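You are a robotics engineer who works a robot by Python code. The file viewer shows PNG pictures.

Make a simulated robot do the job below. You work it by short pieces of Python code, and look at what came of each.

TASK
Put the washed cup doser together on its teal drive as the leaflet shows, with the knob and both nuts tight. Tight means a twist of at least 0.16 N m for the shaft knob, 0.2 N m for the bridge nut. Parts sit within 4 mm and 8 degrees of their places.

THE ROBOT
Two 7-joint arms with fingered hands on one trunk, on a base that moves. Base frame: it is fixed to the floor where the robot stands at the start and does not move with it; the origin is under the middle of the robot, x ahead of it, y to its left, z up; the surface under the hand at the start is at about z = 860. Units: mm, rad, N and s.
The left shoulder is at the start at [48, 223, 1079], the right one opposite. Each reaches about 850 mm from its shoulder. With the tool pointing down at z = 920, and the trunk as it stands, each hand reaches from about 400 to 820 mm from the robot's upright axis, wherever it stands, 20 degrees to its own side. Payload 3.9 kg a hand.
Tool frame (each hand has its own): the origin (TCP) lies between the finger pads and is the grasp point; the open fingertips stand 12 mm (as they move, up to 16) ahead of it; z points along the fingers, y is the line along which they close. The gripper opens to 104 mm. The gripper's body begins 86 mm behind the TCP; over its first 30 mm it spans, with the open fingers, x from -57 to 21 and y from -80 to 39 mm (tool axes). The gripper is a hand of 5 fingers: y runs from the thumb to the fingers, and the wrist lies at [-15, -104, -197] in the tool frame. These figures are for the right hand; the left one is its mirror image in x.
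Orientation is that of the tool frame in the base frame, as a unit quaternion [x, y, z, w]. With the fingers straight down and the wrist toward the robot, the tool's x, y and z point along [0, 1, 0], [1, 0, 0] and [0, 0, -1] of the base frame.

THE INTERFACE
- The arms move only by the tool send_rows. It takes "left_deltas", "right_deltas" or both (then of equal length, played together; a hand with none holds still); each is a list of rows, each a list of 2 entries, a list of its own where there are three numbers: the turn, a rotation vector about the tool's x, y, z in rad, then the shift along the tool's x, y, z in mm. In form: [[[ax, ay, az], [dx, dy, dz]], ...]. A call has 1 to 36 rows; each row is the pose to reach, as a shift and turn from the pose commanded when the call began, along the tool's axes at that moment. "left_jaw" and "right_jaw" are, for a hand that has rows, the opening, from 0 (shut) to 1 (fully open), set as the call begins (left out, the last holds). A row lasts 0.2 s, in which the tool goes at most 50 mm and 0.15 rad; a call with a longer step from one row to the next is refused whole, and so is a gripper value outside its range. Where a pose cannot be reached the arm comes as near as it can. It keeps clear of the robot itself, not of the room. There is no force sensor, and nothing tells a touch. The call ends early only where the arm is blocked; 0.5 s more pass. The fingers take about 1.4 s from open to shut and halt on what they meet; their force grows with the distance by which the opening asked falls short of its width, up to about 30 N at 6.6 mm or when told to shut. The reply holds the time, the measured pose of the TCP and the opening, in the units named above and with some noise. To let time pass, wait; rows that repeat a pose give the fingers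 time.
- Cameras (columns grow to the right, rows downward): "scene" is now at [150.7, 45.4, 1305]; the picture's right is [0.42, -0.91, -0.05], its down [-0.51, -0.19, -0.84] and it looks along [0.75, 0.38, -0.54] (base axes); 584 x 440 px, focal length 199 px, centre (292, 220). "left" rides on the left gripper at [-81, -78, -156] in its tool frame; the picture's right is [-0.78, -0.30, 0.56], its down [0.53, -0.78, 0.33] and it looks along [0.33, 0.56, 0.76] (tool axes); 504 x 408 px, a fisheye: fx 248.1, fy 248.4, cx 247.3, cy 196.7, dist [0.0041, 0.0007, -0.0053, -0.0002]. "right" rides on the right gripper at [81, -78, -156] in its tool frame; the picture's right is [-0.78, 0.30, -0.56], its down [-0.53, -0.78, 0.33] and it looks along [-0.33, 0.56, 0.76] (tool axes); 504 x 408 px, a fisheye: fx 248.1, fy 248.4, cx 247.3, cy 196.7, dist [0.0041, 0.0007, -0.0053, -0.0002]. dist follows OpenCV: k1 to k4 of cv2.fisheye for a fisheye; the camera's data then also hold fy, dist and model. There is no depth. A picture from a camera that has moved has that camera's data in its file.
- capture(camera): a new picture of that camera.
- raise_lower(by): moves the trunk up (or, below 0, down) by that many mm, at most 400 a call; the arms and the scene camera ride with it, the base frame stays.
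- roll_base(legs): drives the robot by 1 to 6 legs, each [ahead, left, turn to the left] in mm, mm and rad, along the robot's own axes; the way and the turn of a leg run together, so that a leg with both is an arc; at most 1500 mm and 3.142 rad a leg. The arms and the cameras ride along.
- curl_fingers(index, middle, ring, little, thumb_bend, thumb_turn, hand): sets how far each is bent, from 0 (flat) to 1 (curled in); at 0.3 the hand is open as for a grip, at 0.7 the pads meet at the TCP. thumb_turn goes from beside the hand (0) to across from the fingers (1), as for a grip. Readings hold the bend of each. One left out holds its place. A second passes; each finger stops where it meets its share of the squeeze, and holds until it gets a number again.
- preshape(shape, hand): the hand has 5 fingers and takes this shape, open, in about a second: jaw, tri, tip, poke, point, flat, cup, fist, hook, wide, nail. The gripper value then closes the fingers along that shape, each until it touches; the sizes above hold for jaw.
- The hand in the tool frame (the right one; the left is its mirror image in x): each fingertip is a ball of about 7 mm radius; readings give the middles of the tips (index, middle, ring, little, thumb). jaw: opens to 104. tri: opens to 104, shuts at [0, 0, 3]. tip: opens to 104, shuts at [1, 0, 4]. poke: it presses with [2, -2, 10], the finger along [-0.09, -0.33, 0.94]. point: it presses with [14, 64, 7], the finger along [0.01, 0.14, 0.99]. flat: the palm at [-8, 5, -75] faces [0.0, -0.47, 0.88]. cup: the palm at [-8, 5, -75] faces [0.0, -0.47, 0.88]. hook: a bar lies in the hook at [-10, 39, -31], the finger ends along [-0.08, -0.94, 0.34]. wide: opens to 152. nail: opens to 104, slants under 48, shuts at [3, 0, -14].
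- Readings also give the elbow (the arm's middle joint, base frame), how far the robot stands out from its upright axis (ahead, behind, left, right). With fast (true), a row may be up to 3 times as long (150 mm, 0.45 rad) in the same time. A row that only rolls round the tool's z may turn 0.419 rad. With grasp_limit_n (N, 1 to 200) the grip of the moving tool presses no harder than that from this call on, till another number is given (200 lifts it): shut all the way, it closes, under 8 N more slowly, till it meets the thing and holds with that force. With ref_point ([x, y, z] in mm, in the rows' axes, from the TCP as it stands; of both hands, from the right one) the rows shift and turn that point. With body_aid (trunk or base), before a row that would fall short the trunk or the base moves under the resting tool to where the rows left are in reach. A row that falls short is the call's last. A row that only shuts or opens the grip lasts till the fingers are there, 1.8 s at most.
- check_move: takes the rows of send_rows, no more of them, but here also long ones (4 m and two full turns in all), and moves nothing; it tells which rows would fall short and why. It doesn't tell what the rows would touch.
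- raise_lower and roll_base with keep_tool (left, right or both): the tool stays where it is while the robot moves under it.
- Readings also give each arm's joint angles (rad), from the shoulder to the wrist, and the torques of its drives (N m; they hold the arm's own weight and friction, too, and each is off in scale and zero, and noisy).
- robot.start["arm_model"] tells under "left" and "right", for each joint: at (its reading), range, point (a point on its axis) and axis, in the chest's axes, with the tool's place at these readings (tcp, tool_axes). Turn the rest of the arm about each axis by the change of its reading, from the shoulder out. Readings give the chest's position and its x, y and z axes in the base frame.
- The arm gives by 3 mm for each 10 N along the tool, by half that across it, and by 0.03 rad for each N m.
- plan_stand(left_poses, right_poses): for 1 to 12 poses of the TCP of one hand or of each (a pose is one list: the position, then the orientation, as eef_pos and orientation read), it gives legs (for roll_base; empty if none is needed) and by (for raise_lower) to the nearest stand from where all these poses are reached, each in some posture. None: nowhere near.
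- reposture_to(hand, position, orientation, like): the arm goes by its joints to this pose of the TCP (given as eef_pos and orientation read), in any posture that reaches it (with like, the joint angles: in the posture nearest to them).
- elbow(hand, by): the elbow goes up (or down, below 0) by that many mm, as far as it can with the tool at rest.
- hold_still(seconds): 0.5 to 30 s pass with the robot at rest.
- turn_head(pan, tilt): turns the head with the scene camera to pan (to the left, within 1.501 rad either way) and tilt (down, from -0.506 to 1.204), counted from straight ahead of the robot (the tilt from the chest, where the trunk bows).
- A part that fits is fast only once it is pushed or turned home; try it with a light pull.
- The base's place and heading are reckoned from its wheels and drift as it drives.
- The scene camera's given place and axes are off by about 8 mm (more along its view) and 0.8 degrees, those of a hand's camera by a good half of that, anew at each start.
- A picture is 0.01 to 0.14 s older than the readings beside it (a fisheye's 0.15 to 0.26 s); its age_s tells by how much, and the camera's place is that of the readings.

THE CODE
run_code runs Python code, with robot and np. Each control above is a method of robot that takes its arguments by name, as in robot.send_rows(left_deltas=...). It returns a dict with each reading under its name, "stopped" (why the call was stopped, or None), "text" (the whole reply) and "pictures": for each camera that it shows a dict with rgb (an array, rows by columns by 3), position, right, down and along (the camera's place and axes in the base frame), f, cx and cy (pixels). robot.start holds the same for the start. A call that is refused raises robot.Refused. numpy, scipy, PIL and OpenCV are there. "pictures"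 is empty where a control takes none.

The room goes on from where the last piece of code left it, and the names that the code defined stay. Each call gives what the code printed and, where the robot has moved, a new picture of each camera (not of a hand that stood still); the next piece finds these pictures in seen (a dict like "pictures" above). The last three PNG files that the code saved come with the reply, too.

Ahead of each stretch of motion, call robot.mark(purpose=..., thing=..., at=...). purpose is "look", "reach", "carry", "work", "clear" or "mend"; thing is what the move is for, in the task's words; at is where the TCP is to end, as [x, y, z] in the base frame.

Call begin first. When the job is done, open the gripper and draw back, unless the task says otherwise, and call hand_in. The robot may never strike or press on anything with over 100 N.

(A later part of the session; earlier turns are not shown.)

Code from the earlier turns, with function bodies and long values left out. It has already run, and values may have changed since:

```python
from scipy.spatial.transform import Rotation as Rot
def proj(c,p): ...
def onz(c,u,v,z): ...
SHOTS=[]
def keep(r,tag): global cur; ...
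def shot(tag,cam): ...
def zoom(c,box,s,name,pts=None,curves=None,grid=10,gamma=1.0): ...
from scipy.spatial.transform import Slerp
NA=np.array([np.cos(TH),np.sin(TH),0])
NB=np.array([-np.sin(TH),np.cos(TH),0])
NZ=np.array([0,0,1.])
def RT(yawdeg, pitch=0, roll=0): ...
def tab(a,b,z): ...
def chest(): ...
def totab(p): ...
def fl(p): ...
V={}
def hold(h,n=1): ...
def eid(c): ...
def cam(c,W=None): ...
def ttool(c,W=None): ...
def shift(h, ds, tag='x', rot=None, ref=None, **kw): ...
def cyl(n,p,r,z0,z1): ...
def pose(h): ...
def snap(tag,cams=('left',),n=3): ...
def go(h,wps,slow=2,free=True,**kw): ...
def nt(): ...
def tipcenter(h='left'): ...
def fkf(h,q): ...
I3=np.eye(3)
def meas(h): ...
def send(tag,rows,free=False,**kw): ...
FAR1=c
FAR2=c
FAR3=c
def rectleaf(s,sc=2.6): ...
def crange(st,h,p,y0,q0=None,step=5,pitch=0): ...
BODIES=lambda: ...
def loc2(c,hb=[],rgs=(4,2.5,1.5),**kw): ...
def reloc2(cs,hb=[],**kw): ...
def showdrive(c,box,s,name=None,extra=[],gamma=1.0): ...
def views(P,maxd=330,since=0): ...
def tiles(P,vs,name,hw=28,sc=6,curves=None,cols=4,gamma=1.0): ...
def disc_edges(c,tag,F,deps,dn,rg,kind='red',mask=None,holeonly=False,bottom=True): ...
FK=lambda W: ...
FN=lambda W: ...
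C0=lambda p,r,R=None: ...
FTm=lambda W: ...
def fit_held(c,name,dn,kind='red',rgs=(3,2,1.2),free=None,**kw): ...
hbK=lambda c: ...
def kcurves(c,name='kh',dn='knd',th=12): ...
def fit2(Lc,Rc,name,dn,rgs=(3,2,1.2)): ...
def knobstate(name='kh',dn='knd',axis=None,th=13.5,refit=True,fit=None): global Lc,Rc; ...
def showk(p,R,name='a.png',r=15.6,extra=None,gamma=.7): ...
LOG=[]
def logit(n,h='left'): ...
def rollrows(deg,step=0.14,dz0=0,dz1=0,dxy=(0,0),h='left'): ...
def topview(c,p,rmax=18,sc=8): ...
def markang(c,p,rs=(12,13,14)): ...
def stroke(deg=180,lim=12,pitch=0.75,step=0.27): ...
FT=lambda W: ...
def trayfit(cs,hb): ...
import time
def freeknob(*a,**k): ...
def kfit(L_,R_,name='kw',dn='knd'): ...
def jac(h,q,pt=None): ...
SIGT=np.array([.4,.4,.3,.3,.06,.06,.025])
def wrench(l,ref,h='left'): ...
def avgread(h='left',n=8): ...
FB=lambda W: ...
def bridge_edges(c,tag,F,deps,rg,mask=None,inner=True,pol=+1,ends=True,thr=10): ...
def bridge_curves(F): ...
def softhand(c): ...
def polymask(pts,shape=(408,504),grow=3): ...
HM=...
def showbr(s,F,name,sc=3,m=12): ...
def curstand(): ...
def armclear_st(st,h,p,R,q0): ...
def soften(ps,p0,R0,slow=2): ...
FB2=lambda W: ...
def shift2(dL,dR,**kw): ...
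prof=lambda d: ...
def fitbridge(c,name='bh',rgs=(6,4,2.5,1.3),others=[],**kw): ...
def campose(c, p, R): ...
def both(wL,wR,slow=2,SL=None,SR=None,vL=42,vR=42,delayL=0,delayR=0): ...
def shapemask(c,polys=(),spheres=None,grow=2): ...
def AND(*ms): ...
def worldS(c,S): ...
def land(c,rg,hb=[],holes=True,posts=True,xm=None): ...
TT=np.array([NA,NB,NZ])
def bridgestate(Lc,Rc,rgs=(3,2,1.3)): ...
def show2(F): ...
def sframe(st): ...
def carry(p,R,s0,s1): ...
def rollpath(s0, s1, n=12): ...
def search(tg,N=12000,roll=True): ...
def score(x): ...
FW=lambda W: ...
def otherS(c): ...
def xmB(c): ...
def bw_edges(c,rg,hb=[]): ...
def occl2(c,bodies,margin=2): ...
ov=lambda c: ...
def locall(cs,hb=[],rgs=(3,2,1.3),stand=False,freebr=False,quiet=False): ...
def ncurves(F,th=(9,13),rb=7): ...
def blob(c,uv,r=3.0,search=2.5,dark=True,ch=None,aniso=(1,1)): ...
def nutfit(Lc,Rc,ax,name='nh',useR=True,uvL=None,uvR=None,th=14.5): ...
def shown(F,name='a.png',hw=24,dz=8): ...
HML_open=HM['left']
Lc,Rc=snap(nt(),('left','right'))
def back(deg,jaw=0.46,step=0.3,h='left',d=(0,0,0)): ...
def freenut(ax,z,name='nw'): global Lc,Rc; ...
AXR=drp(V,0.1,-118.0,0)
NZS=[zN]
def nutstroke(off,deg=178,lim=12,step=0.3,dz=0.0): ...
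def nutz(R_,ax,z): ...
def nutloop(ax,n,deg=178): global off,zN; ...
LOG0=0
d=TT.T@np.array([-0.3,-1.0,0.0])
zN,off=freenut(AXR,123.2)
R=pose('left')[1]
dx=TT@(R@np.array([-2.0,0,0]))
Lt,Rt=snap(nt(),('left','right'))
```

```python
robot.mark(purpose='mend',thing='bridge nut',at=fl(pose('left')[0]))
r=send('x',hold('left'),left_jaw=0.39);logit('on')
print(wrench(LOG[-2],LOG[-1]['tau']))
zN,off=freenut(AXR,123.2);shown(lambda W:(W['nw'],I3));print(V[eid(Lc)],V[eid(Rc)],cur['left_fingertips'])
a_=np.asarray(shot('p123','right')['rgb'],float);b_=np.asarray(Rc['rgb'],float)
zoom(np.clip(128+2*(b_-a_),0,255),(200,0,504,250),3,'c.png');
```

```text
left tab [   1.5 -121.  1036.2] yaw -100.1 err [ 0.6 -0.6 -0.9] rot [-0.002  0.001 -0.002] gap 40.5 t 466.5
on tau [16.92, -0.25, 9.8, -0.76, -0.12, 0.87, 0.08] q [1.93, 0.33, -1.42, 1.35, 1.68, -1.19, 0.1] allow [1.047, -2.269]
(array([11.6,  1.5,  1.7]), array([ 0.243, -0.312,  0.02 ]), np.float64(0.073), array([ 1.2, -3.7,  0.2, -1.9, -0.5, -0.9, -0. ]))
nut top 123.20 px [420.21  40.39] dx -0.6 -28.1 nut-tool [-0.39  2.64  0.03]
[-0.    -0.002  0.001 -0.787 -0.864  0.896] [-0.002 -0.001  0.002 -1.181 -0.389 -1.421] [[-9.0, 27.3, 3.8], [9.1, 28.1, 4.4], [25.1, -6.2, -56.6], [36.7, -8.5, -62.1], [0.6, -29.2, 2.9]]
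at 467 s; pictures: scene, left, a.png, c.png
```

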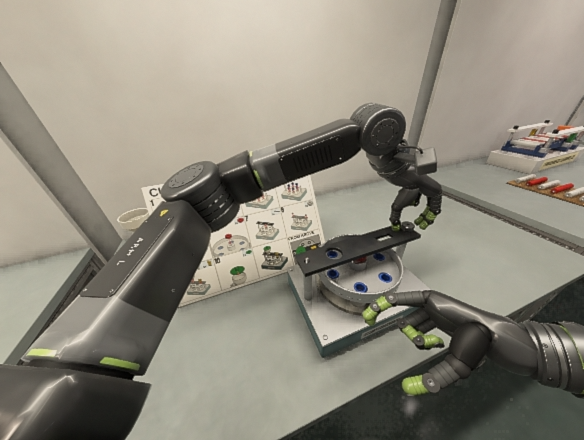

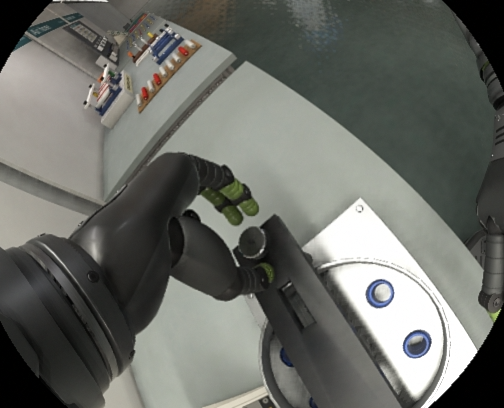

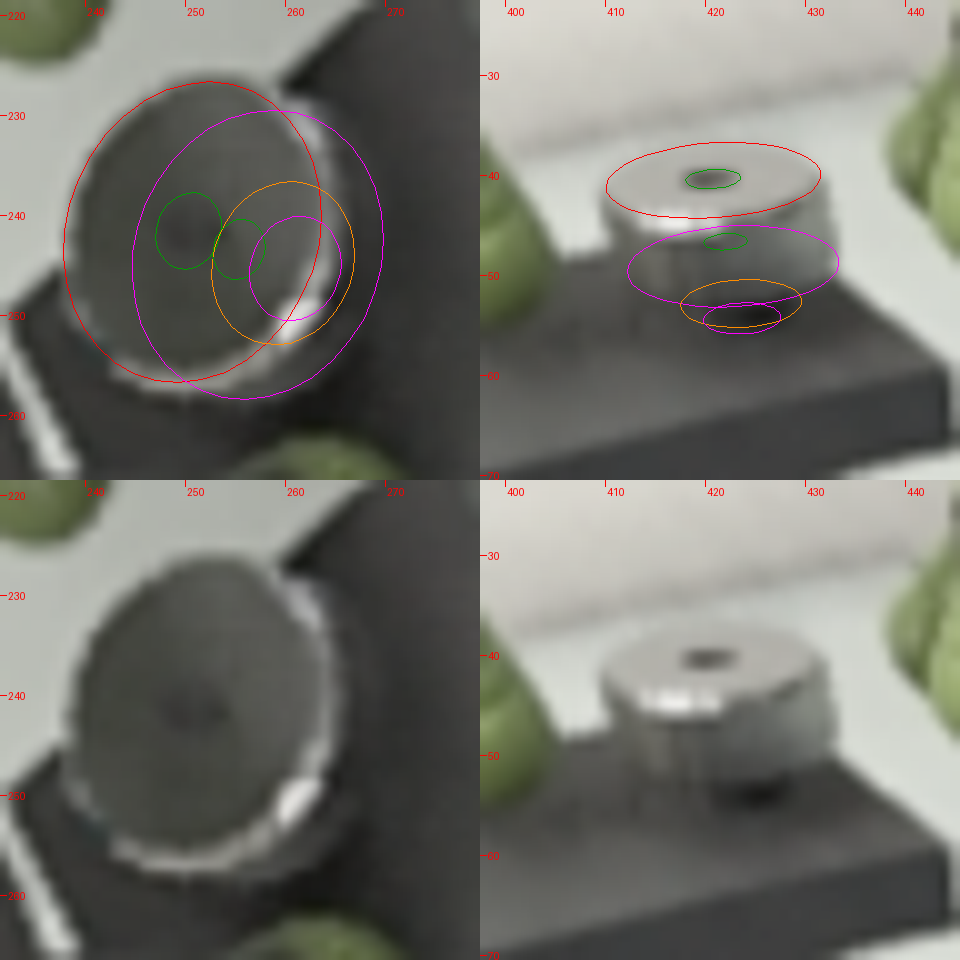

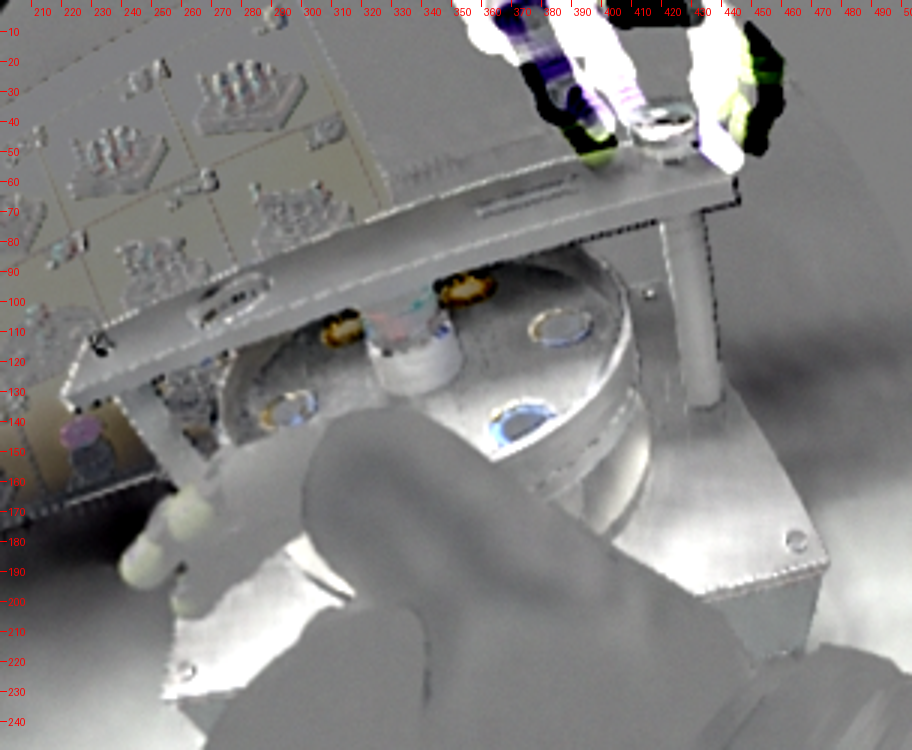

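```python
def twist(l,ref,h='left',about=None):
    # moment about the vertical through the contact, from the three wrist joints (no tilting moments at the tips)
    J=jac(h,l['q']);dt=l['tau']-ref;A=J.T/SIGT[:,None];pr=np.diag([1/20]*3+[1/.04,1/.04,1/2])
    w=np.linalg.solve(A.T@A+pr@pr,A.T@(dt/SIGT));F=l['R'].T@w[:3];m=-w[5]
    if about is not None:m+=-np.cross(l['p']-about,w[:3])[2]/1000
    return 'twist %.3f'%m,'F tool',F.round(1)
for i,l in enumerate(LOG):
    if l['n'] in('tk','tn'):print(l['n'],twist(l,LOG[i+1]['tau']))
print(cur['left_bend'])
R=pose('left')[1];d=R@np.array([4.5,-1.9,0.8])
shift('left',[d*.6,d],grasp_limit_n=28,free=True);logit('ref');REF=LOG[-1]
r=robot.curl_fingers(index=0.85,thumb_bend=0.85,hand='left');keep(r,'x');logit('pinch');print(r['text'][:200],cur['left_bend'],cur['left_fingertips'],cur['left_finger_gap'])
print(twist(LOG[-1],REF['tau']),(TT@(meas('left')[0]-pose('left')[0])).round(1))
time.sleep(.3);Lt,Rt=snap(nt(),('left','right'));tiles(AXR+NZ*123,[Lt,Rt],'b.png',hw=28,sc=9,cols=2,gamma=.7)
```

```text
tk ('twist 0.432', 'F tool', array([ 4. , -2.6, -2.7]))
tn ('twist 0.177', 'F tool', array([-2.5,  3. ,  0.7]))
tn ('twist 0.091', 'F tool', array([12. , -4.5, -1.3]))
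[0.54, 0.54, 0.95, 0.96, 0.55, 1.0]
left tab [   5.9 -119.5 1035.3] yaw -100.0 err [ 0.2 -0.2 -1. ] rot [-0.002  0.002 -0.001] gap 39.7 t 467.2
ref tau [16.65, -0.11, 10.25, -0.61, -0.12, 0.9, 0.0] q [1.93, 0.33, -1.41, 1.34, 1.68, -1.19, 0.08] allow [1.047, -2.269]
Traceback (most recent call last):
  File "code186", line 13, in <module>
    r=robot.curl_fingers(index=0.85,thumb_bend=0.85,hand='left');keep(r,'x');logit('pinch');print(r['text'][:200],cur['left_bend'],cur['left_fingertips'],cur['left_finger_gap'])
                                                                             ~~~~~^^^^^^^^^
  File "code126", line 5, in logit
    print(n,'tau',cur[h+'_joint torques'],'q',np.round(cur[h+'_joint angles'],2).tolist(),'allow',cur[h+" joints allow a turn about the tool's z of"])
                                                                                                  ~~~^^^^^^^^^^^^^^^^^^^^^^^^^^^^^^^^^^^^^^^^^^^^^^^^
KeyError: "left joints allow a turn about the tool's z of"
at 468 s; pictures: scene, left
```

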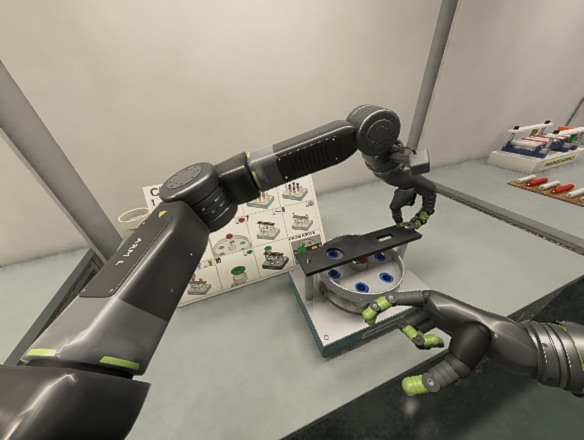

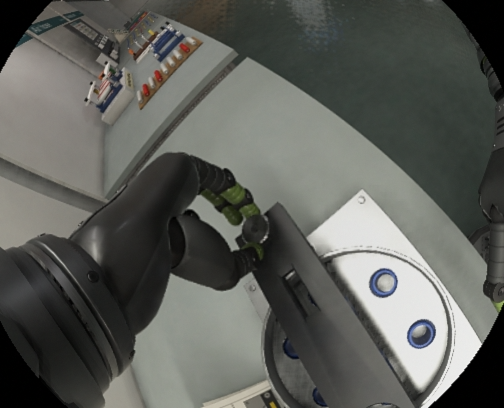

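```python
def logit(n,h='left'):
    p,R=meas(h);LOG.append(dict(n=n,q=np.array(cur[h+'_joint angles']),tau=np.array(cur[h+'_joint torques']),p=p,R=R,cmd=pose(h),gap=cur[h+'_finger_gap'],tips=np.array(cur[h+'_fingertips'])))
    print(n,'tau',cur[h+'_joint torques'],'q',np.round(cur[h+'_joint angles'],2).tolist(),'allow',cur.get(h+" joints allow a turn about the tool's z of"))
print(r['text'][:300],cur['left_bend'],cur['left_fingertips'],cur['left_finger_gap'],cur['left_joint torques'])
print(twist(LOG[-1],REF['tau']),pose('left')[1].T@(meas('left')[0]-pose('left')[0]))
Lt,Rt=snap(nt(),('left','right'));tiles(AXR+NZ*123,[Lt,Rt],'b.png',hw=28,sc=9,cols=2,gamma=.7)
locall([Lt,Rt],hb=[(AXR+NZ*123,13.5,15)],quiet=True);p,R=ttool(Lt);print('nut in tool',R.T@(AXR+NZ*123.2-p))
```

```text
clock: 468.4
left_eef_pos: [573.2, 130.8, 1034.7]
left_orientation: [0.997, 0.071, -0.002, 0.0]
left_finger_gap: 18.0
left_shape: fingers
left_bend: [0.59, 0.54, 0.95, 0.96, 0.65, 1.0]
left_fingertips: [[-8.8, 21.8, 4.1], [9.1, 28.1, 4.4], [25.1, -6.2, -56.6], [36.7, -8.5, -62.1], [1.3, -8.6, 0.0]]
 [0.59, 0.54, 0.95, 0.96, 0.65, 1.0] [[-8.8, 21.8, 4.1], [9.1, 28.1, 4.4], [25.1, -6.2, -56.6], [36.7, -8.5, -62.1], [1.3, -8.6, 0.0]] 18.0 [17.28, -2.83, 12.24, -0.22, 0.05, 3.12, 0.2]
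('twist -0.004', 'F tool', array([-1.6, 10.1, -1.6])) [ 2.828 -5.681  1.577]
nut in tool [-8.261  4.61  -1.957]
at 468 s; pictures: b.png
```

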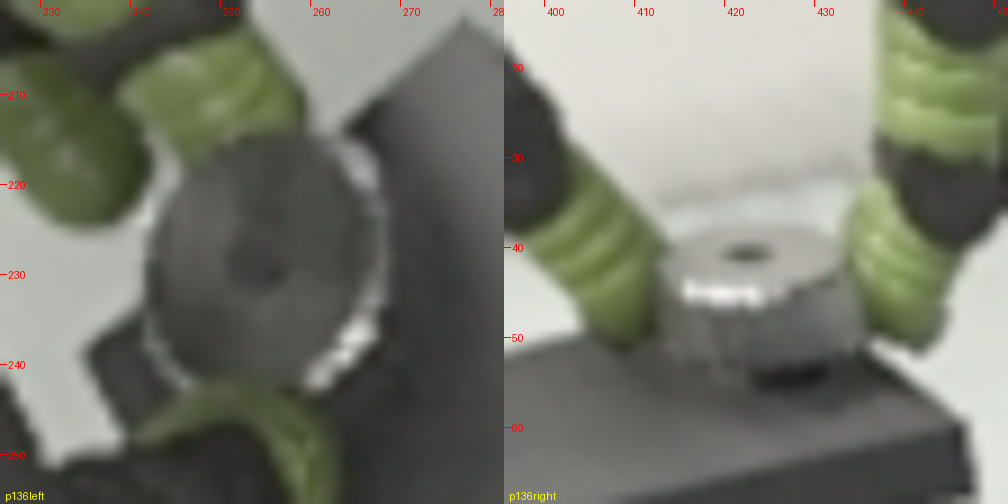

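```python
NL=[l for l in LOG if l['n'] in('b1','b2','ok','on','nb1','hn','ref') and l['q'][4]>0]+[l for l in LOG if l['n']=='n'][:2]
def waxes(l,h='left'):
    pos,Rc_,pts,axs=fkf(h,l['q']);cp,cr=chest();return axs@Rc_,(pos-pts)@Rc_,(cr@Rc_).T@NZ   # joint axes, levers and up, in tool axes
A_=[];y_=[]
for l in NL:
    ax,lv,up=waxes(l)
    for j in(4,5,6):
        row=np.zeros(6);row[:3]=np.cross(up,ax[j])*[1,1,0];row[j-1]=1;A_.append(row);y_.append(l['tau'][j])
A_=np.array(A_);y_=np.array(y_);GW=np.linalg.lstsq(np.vstack([A_,np.eye(6)*.05]),np.r_[y_,np.zeros(6)],rcond=None)[0]
print(GW,(y_-A_@GW).reshape(-1,3).round(2).tolist())
def wtwist(l,nut=None):
    ax,lv,up=waxes(l);g=np.array([np.cross(up,ax[j])[:2]@GW[:2]+GW[j-1] for j in(4,5,6)]);dt=l['tau'][4:]-g
    A=np.array([np.r_[np.cross(ax[j],(lv[j]+[0,0,3.5])/1000),ax[j]] for j in(4,5,6)])/.03;pr=np.diag([1/30,1/30,1/3,1/.04,1/.04,1/2])
    Hh=A.T@A+pr@pr;w=np.linalg.solve(Hh,A.T@dt/.03);m=w[5]
    if nut is not None:m+=(-nut[0]*w[1]+nut[1]*w[0])/1000
    return 'twist %.3f +- %.3f'%(m,np.sqrt(np.linalg.inv(Hh)[5,5])),'F',w[:3].round(1)
for l in LOG:
    if l['q'][4]>0 and l['n'] in('tk','tn','s','ns','gk','gn'):print(l['n'],*wtwist(l),l['tips'][[0,1,4],:2].ravel())
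print(wtwist(LOG[-1],(-8.3,4.6)))
```

```text
[-0.072  0.722 -0.    -0.133  0.14  -0.029] [[-0.01, 0.05, -0.04], [-0.02, 0.09, -0.02], [0.05, -0.05, 0.02], [0.01, -0.06, 0.02], [-0.02, -0.0, -0.03], [0.02, -0.04, 0.01], [0.01, 0.01, 0.07], [-0.0, 0.04, -0.01], [-0.0, -0.02, -0.03], [-0.03, -0.0, 0.01]]
s twist 0.021 +- 0.039 F [4.6 0.  0. ] [ -8.2  18.1   8.8  17.4  -0.8 -21. ]
s twist -0.050 +- 0.039 F [ 1.7  0.7 -0. ] [ -9.1  19.1   9.2  20.    0.8 -19.4]
s twist 0.061 +- 0.039 F [ 1.2  2.9 -0. ] [ -9.3  18.   10.1  18.9  -0.2 -21.4]
s twist 0.039 +- 0.039 F [ 6.3  3.  -0. ] [ -9.2  17.7   7.6  19.4  -1.7 -21.4]
s twist 0.051 +- 0.039 F [ 4.8  1.  -0. ] [ -8.8  18.9   9.6  19.7  -2.4 -21.1]
s twist 0.039 +- 0.039 F [4.4 0.4 0. ] [ -9.2  18.3   9.   18.7  -0.6 -20.1]
s twist 0.283 +- 0.040 F [-4.5 -0.5 -0. ] [ -9.2  20.8   8.1  17.7   1.8 -18.9]
gk twist -0.072 +- 0.042 F [-0.  -0.7  0. ] [ -8.5  17.5   9.5  20.6  -0.1 -21.4]
tk twist 0.392 +- 0.040 F [ 0.8 -3.3  0. ] [ -9.   17.    9.5  18.3  -8.3 -18.3]
ns twist 0.030 +- 0.039 F [ 1.5  1.8 -0. ] [ -9.7  14.6   7.8  15.1  -1.2 -18.2]
ns twist 0.026 +- 0.039 F [ 2.2 -0.7  0. ] [ -8.7  14.9   9.1  14.8  -1.3 -17.7]
ns twist -0.050 +- 0.039 F [-0.1 -1.5  0. ] [ -9.8  14.1   9.1  14.5  -0.6 -18.7]
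ns twist 0.015 +- 0.039 F [ 1.4  1.5 -0. ] [ -9.6  14.5   9.   15.1  -0.8 -19.2]
ns twist 0.033 +- 0.039 F [ 1.9  2.9 -0. ] [ -9.5  14.9   7.2  15.7   0.6 -17. ]
ns twist 0.046 +- 0.039 F [ 1.3 -1.8  0. ] [ -8.9  14.2  10.2  15.6   0.2 -17.1]
ns twist 0.031 +- 0.039 F [ 2.1 -0.4  0. ] [ -8.9  15.1   9.7  14.2   1.9 -19.4]
ns twist 0.261 +- 0.039 F [-12.9  -1.7  -0. ] [ -9.2  18.1   9.2  10.6   2.7 -15. ]
gn twist -0.067 +- 0.042 F [0.3 0.  0. ] [ -9.3  15.2   9.7  14.7  -0.8 -18.5]
tn twist 0.162 +- 0.040 F [-2.3  2.6 -0. ] [ -9.5  13.9   9.5  12.8  -7.3 -15.7]
gn twist -0.053 +- 0.040 F [ 2.6 -0.7  0. ] [ -8.9  12.8   9.5  14.7  -0.8 -18.1]
tn twist -0.016 +- 0.042 F [12.1 -4.2  0. ] [-6.6  4.2 10.6 12.3 -9.1 -1.4]
('twist 0.098 +- 0.042', 'F', array([-1.7, 11.1, -0.1]))
at 468 s; pictures: none, as the robot has not moved
```

```python
robot.mark(purpose='work',thing='bridge nut',at=fl(pose('left')[0]))
def nutnow():
    t=np.array(cur['left_fingertips']);p,R=meas('left');return (R.T@(AXR+NZ*123.2-p))[:2]
n0=nutnow();print(n0);corr=np.array([-8.3,4.6])-n0
r=send('x',rollrows(24,0.13,dz1=1e-6),ref_point=[-5.5,-1.1,0.0]);logit('tp');n=nutnow()+corr
print(n.round(1),wtwist(LOG[-1],n),cur['left_fingertips'],cur['left_bend'])
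time.sleep(.3);Lt,Rt=snap(nt(),('left','right'));tiles(AXR+NZ*123,[Lt,Rt],'b.png',hw=28,sc=9,cols=2,gamma=.7)
```

```text
[-8.862  5.129]
left tab [   2.3 -122.6 1035.7] yaw -123.9 err [-2.1 -1.3 -0.3] rot [-0.001  0.003  0.002] gap 2.5 t 469.9
tp tau [17.46, 0.34, 8.59, -0.66, -0.02, 0.29, -0.06] q [1.87, 0.25, -1.32, 1.12, 1.9, -1.32, -0.48] allow [0.698, -2.618]
[-4.1 -3.1] ('twist 0.026 +- 0.041', 'F', array([ 0.3, -2.6,  0. ])) [[-7.5, 15.4, 2.2], [9.1, 28.1, 4.4], [25.1, -6.2, -56.6], [36.7, -8.5, -62.1], [-1.5, 17.2, -13.8]] [0.65, 0.54, 0.95, 0.96, 0.74, 1.0]
at 470 s; pictures: scene, left, b.png
```

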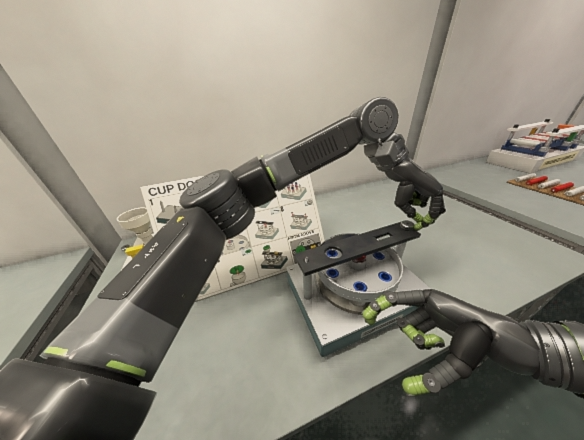

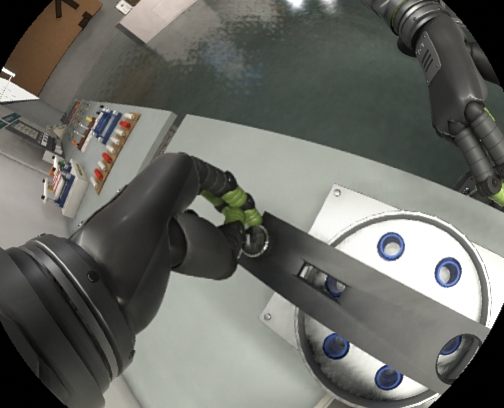

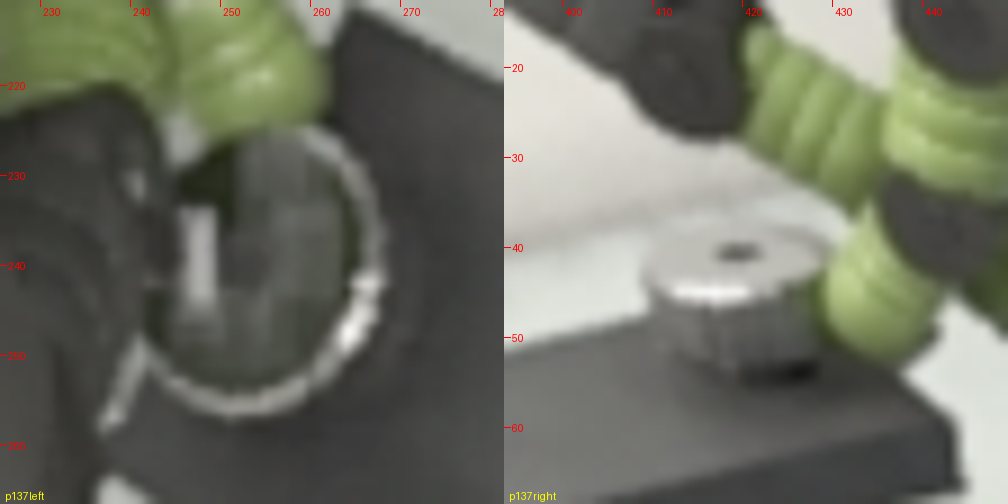

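```python
robot.mark(purpose='mend',thing='bridge nut',at=fl(AXR+NZ*122))
p0,R0=pose('left')
r=shift('left',[NZ*7,NZ*13,NZ*14],free=True)
Rt_=RT(-55);pt=AXR+NZ*122.4-Rt_@np.array([-2.5,-0.5,0])+1.0*NA-0.8*NB
go('left',[(pose('left')[0],pose('left')[1]),(pt+NZ*14,Slerp([0,1],Rot.from_matrix([pose('left')[1],Rt_]))(.75).as_matrix()),(pt+NZ*12,Rt_)][1:],slow=1,left_jaw=0.4)
print(cur['left_shape'],cur['left_fingertips'])
HM['left']=HML_open;time.sleep(.4);Lc,Rc=snap(nt(),('left','right'));locall([Lc,Rc],hb=[(AXR+NZ*123.2,13.5,15)],quiet=True)
p,R=ttool(Lc);print('nut in tool',R.T@(AXR+NZ*123.2-p),nutz(Rc,AXR,123.2));V['nw']=AXR+NZ*123.2;shown(lambda W:(W['nw'],I3))
```

```text
left tab [   5.4 -122.5 1049.7] yaw -123.7 err [ 0.9 -1.1 -0.3] rot [-0.001  0.003  0.005] gap 2.5 t 470.9
left tab [   2.8 -117.6 1046.9] yaw -55.1 err [-0.5 -0.  -0.8] rot [ 0.002  0.003 -0.001] gap 40.1 t 473.8
tri [[-8.2, 27.0, 4.1], [9.1, 28.1, 4.4], [25.1, -6.2, -56.6], [36.7, -8.5, -62.1], [0.0, -29.5, 2.5]]
nut in tool [-2.301 -1.115  9.987] 123.2
at 474 s; pictures: scene, left, a.png
```

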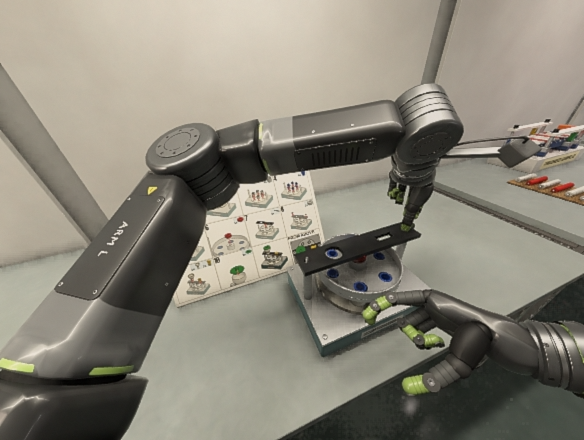

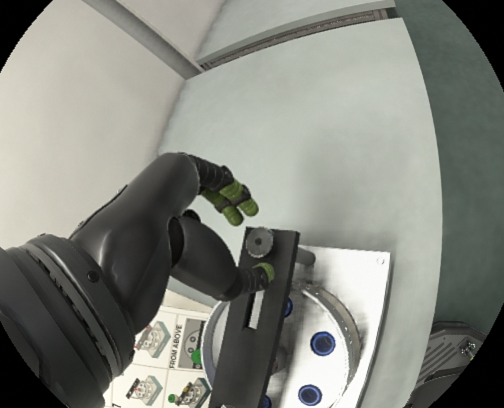

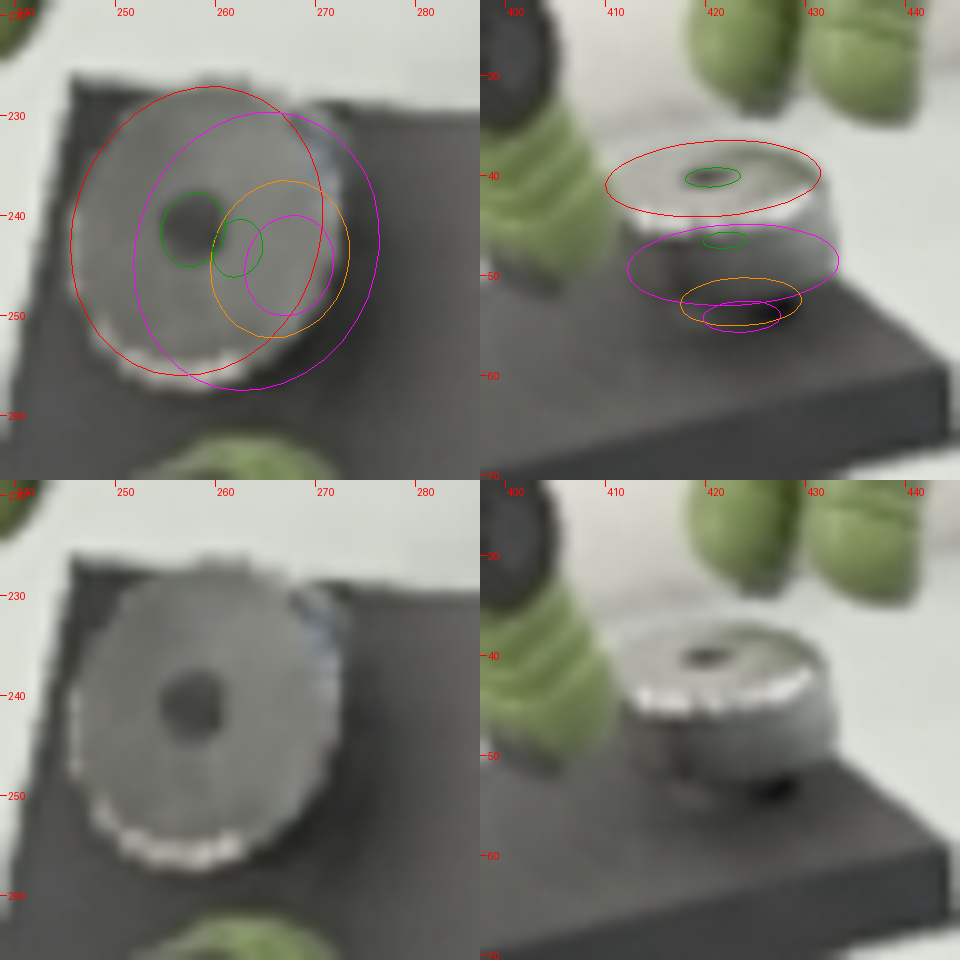

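```python
robot.mark(purpose='work',thing='bridge nut',at=fl(AXR+NZ*122))
d=pose('left')[1]@np.array([0,-0.4,11.4])
shift('left',[d*.5,d*.9,d],free=True,left_jaw=0.35);logit('ref');print(wtwist(LOG[-1]))
send('x',hold('left'),left_jaw=0.0,grasp_limit_n=17);logit('gn');print(wtwist(LOG[-1],tipcenter()[0]),cur['left_fingertips'],tipcenter())
r=send('x',rollrows(32,0.14,dz1=1e-6),ref_point=[-2.0,-0.5,0.0]);logit('tn');print(wtwist(LOG[-1],tipcenter()[0]),cur['left_fingertips'],tipcenter())
Lt,Rt=snap(nt(),('left','right'));tiles(AXR+NZ*123,[Lt,Rt],'b.png',hw=28,sc=9,cols=2,gamma=.7)
```

```text
left tab [   2.9 -118.  1036.9] yaw -55.2 err [ 0.  -0.7  0.7] rot [ 0.001  0.001 -0.004] gap 36.3 t 474.6
ref tau [15.59, -0.24, 9.12, -2.61, -0.85, 0.61, 0.03] q [2.11, 0.25, -1.62, 1.48, 1.39, -1.34, 1.09] allow [1.92, -1.396]
('twist -0.000 +- 0.040', 'F', array([-0.1,  0.8, -0. ]))
left tab [   3.4 -117.6 1036. ] yaw -55.2 err [ 0.5 -0.2 -0.3] rot [-0.     0.001 -0.002] gap 16.7 t 476.2
gn tau [16.03, 0.11, 9.71, -1.5, -0.58, 0.66, 0.06] q [2.11, 0.25, -1.62, 1.48, 1.39, -1.34, 1.1] allow [1.92, -1.396]
('twist -0.019 +- 0.040', 'F', array([-0.9, -0.3,  0. ])) [[-9.1, 15.4, 5.1], [8.4, 15.2, 3.5], [24.9, -6.9, -60.0], [36.1, -6.9, -65.7], [0.7, -17.0, 2.6]] (array([-0.521,  0.313]), np.float64(17.355721038980587))
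left tab [   4.6 -118.2 1036.2] yaw -86.6 err [ 1.6  0.4 -0.2] rot [-0.     0.001  0.009] gap 15.4 t 477.8
tn tau [17.33, -0.75, 12.31, -1.48, -0.17, 1.26, -0.14] q [2.0, 0.34, -1.5, 1.43, 1.57, -1.17, 0.42] allow [1.396, -2.094]
('twist 0.274 +- 0.041', 'F', array([-1.1,  1.5, -0. ])) [[-7.5, 15.7, 6.0], [10.3, 11.1, 3.3], [25.2, -5.1, -64.9], [36.7, -4.9, -71.0], [-6.0, -17.2, 2.7]] (array([-2.203, -0.543]), np.float64(17.084544062535258))
at 478 s; pictures: scene, left, b.png
```

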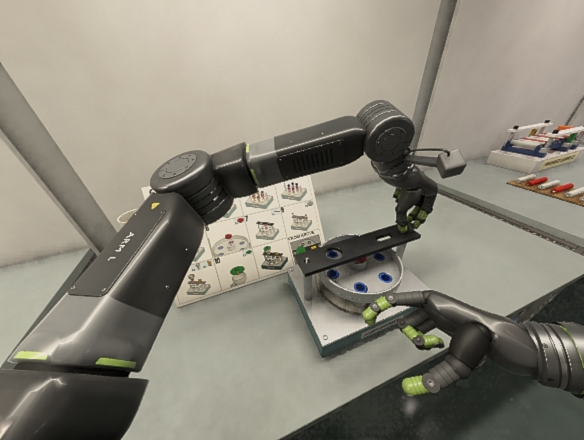

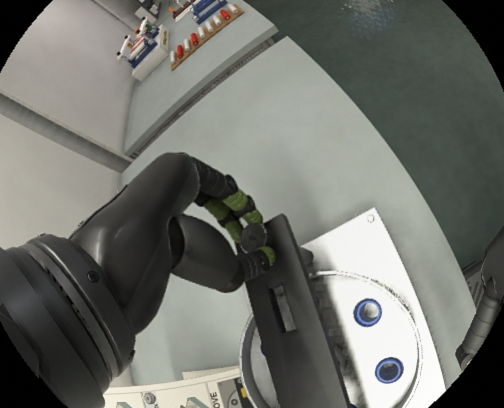

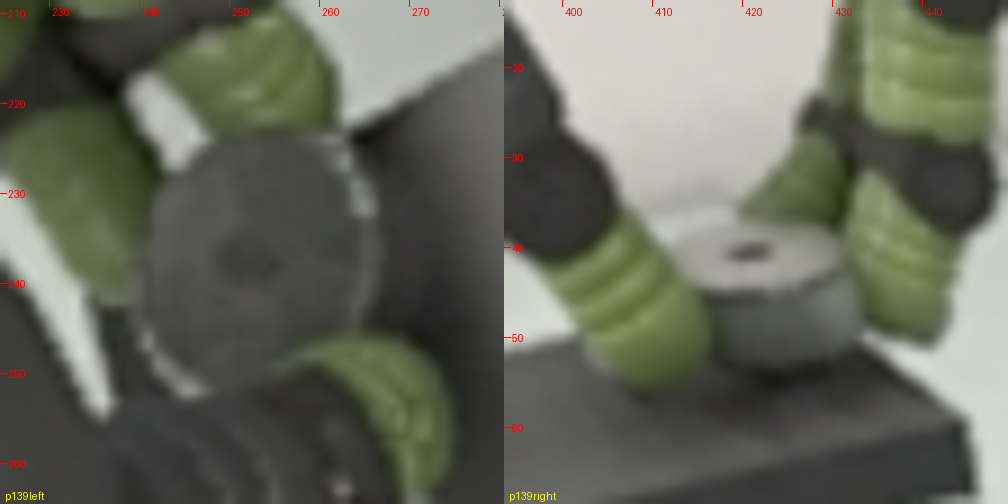

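```python
r=send('x',rollrows(12,0.11,dz1=1e-6),ref_point=[-2.5,-0.5,0.0]);logit('tn');print(wtwist(LOG[-1],tipcenter()[0]),cur['left_fingertips'],tipcenter())
robot.mark(purpose='clear',thing='bridge nut',at=fl(AXR+NZ*170))
r=send('x',hold('left'),left_jaw=0.39,free=True);logit('on');print(wtwist(LOG[-1]),twist(LOG[-2],LOG[-1]['tau']))
zN,off=freenut(AXR,123.2);shown(lambda W:(W['nw'],I3))
```

```text
left tab [   7.2 -121.8 1037. ] yaw -98.8 err [ 4.3 -2.7  0.7] rot [-0.002 -0.006  0.005] gap 12.8 t 478.8
tn tau [16.91, -2.38, 10.99, 2.54, 2.11, -0.18, 0.2] q [1.95, 0.33, -1.44, 1.36, 1.67, -1.18, 0.12] allow [1.222, -2.269]
('twist 0.110 +- 0.042', 'F', array([-9.4, -6.5,  0. ])) [[-9.1, 12.9, 3.3], [9.3, 7.8, 1.0], [25.2, -5.1, -64.9], [36.7, -4.9, -71.0], [12.3, -3.4, -2.5]] (array([-3.198, -1.55 ]), np.float64(15.608319956753993))
left tab [   3.  -118.5 1035.5] yaw -99.1 err [ 0.1  0.6 -0.9] rot [ 0.002 -0.002  0.   ] gap 42.3 t 480.1
on tau [17.28, -0.14, 9.85, -0.66, -0.21, 0.9, 0.06] q [1.94, 0.33, -1.44, 1.36, 1.68, -1.18, 0.12] allow [1.222, -2.269]
('twist -0.061 +- 0.042', 'F', array([ 0.2,  0.2, -0. ])) ('twist 0.153', 'F tool', array([-9.4, -7.6, -1.3]))
nut top 123.20 px [420.16  40.08] dx -0.6 -28.0 nut-tool [-2.09  0.59  0.75]
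at 480 s; pictures: scene, left, a.png
```

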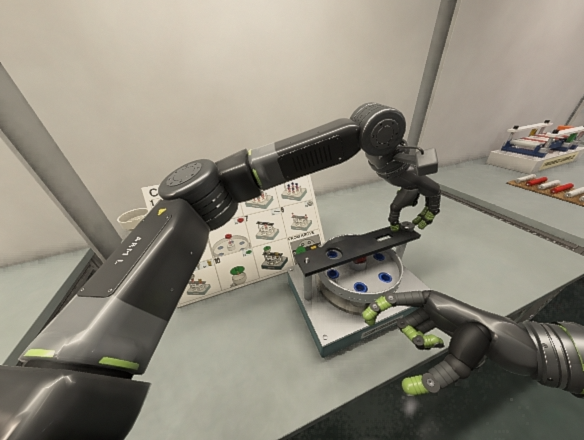

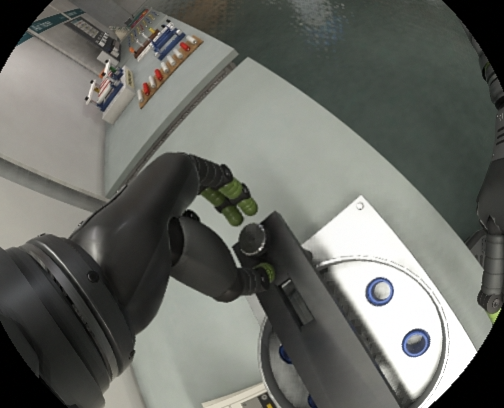

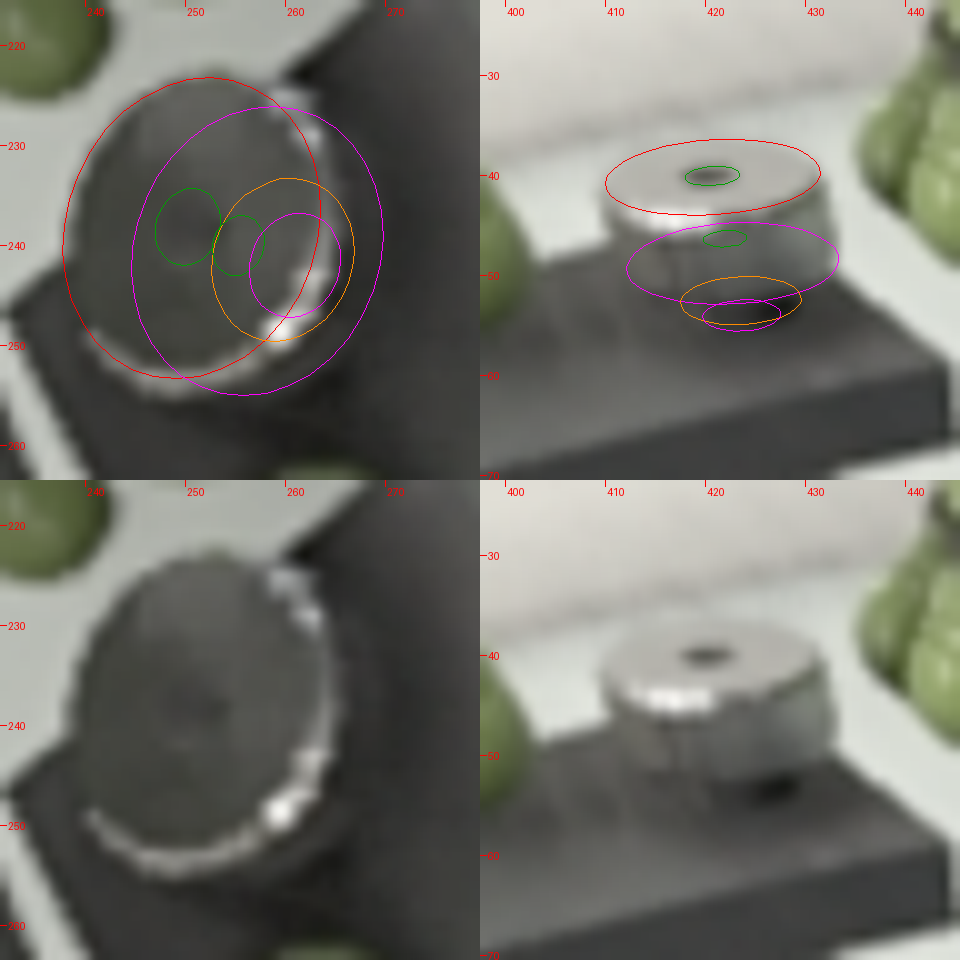

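```python
cyl('nutR',AXR,13,1020,1037)
for n_ in('FAR1','FAR2','FAR3','LID1','LID4'):
    s=globals()[n_];print(n_,s['tag'],s['cam'],totab(cam(s)['position']).round(),proj(cam(s),tab(452,608,873)).round())
print(views(tab(452,608,873),900)[:12])
zoom(FAR2,(170,110,370,290),5,'a.png',gamma=.8);zoom(FAR1,(0,0,504,408),2,'b.png',grid=50);zoom(FAR3,(0,0,504,408),2,'c.png',grid=50);
```

```text
FAR1 p68 left [ 191.  626. 1090.] [186. 227.]
FAR2 p74 left [ 275.  538. 1090.] [249. 181.]
FAR3 p75 left [ 276.  538. 1051.] [229. 168.]
LID1 p21 left [-156.  517. 1047.] [ 72. 255.]
LID4 p63 left [ -66.  634. 1049.] [ 80. 316.]
[(260, 'p75', 'left', 43, [229.0, 168.0]), (289, 'p74', 'left', 49, [249.0, 181.0]), (451, 'p80', 'left', 22, [115.0, 196.0]), (469, 'p79', 'left', 26, [131.0, 201.0]), (612, 'p36', 'left', 17, [72.0, 279.0]), (624, 'p35', 'left', 20, [85.0, 278.0]), (639, 'p21', 'left', 16, [72.0, 255.0]), (679, 'p3', 'left', 18, [109.0, 164.0]), (707, 'p2', 'left', 25, [137.0, 177.0]), (716, 'p31', 'left', 14, [83.0, 184.0]), (724, 'p42', 'left', 14, [127.0, 96.0]), (725, 'p26', 'left', 14, [76.0, 198.0])]
at 480 s; pictures: a.png, b.png, c.png
```

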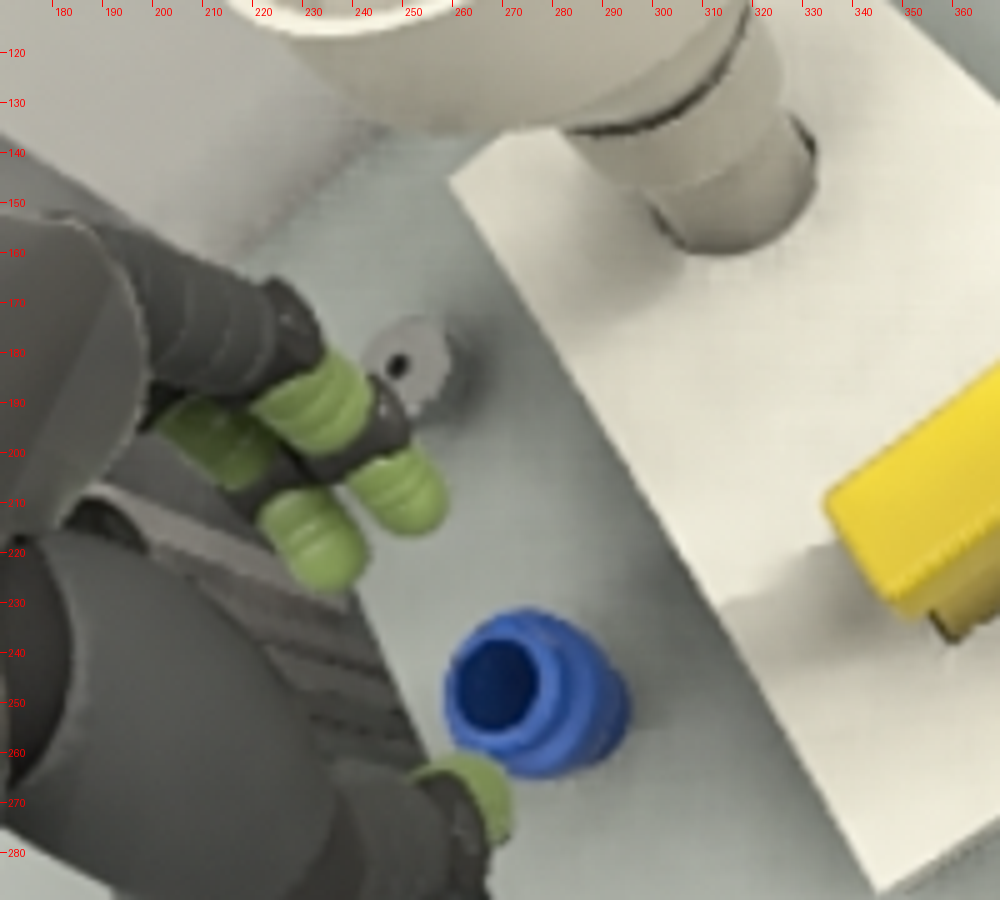

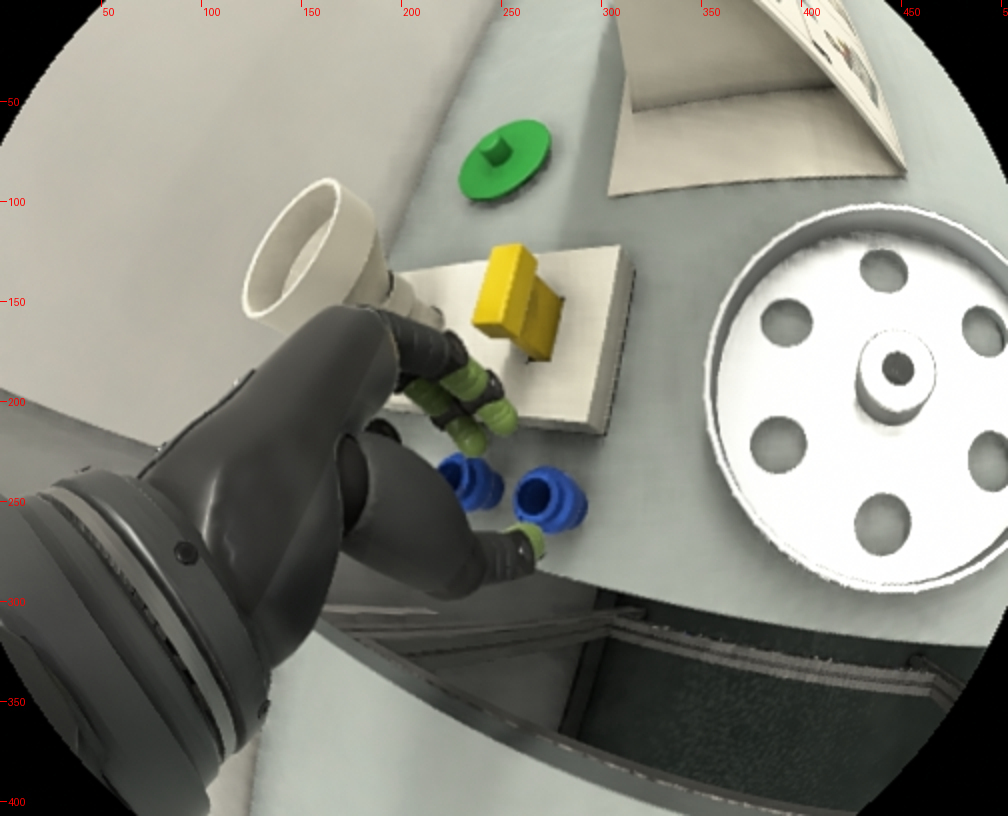

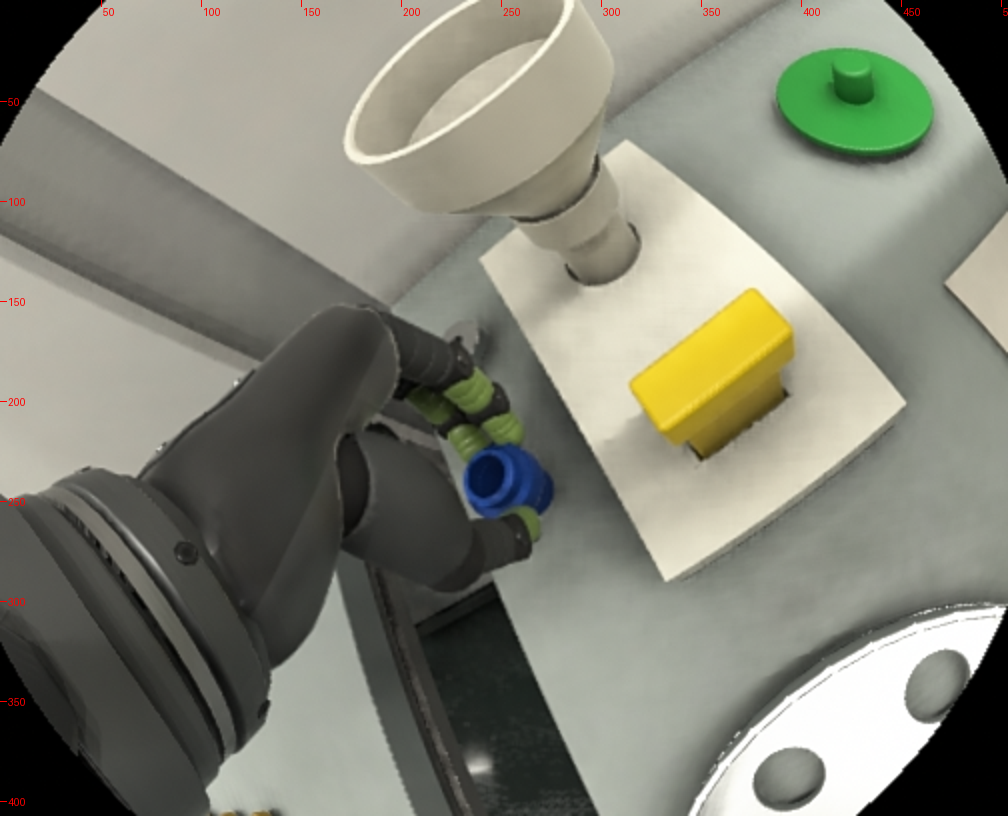

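```python
print('nut2',totab(onz(cam(FAR2),249.3,182.3,873)).round(1),totab(onz(cam(FAR2),249.3,182.3,874.5)).round(1))
for s,uvs in((FAR2,[(218,157),(245,135)]),(FAR3,[(192,153),(250,110),(310,58),(385,5)])):
    print([totab(onz(cam(s),*uv,860)).round().tolist() for uv in uvs])
Sc=snap(nt(),('scene',))
S0=[s for s in SHOTS if s['cam']=='scene'];print([(s['tag'],s['stand']) for s in S0])
zoom(shot('p117','scene'),(20,110,220,310),5,'a.png',gamma=.8)
zoom(FAR3,(0,20,260,280),4,'b.png',gamma=.8,grid=20)
zoom(shot('p80','left'),(0,60,240,300),4,'c.png',gamma=.8,grid=20);
```

```text
nut2 [450.9 608.4 873. ] [449.7 607.9 874.5]
[[535.0, 637.0, 860.0], [532.0, 586.0, 860.0]]
[[534.0, 652.0, 860.0], [519.0, 556.0, 860.0], [525.0, 455.0, 860.0], [526.0, 312.0, 860.0]]
[('start', 0), ('standA', 1), ('p2', 1), ('p9', 1), ('p41', 1), ('p67', 2), ('p85', 2), ('p86', 3), ('p117', 4), ('p141', 4)]
at 480 s; pictures: a.png, b.png, c.png
```

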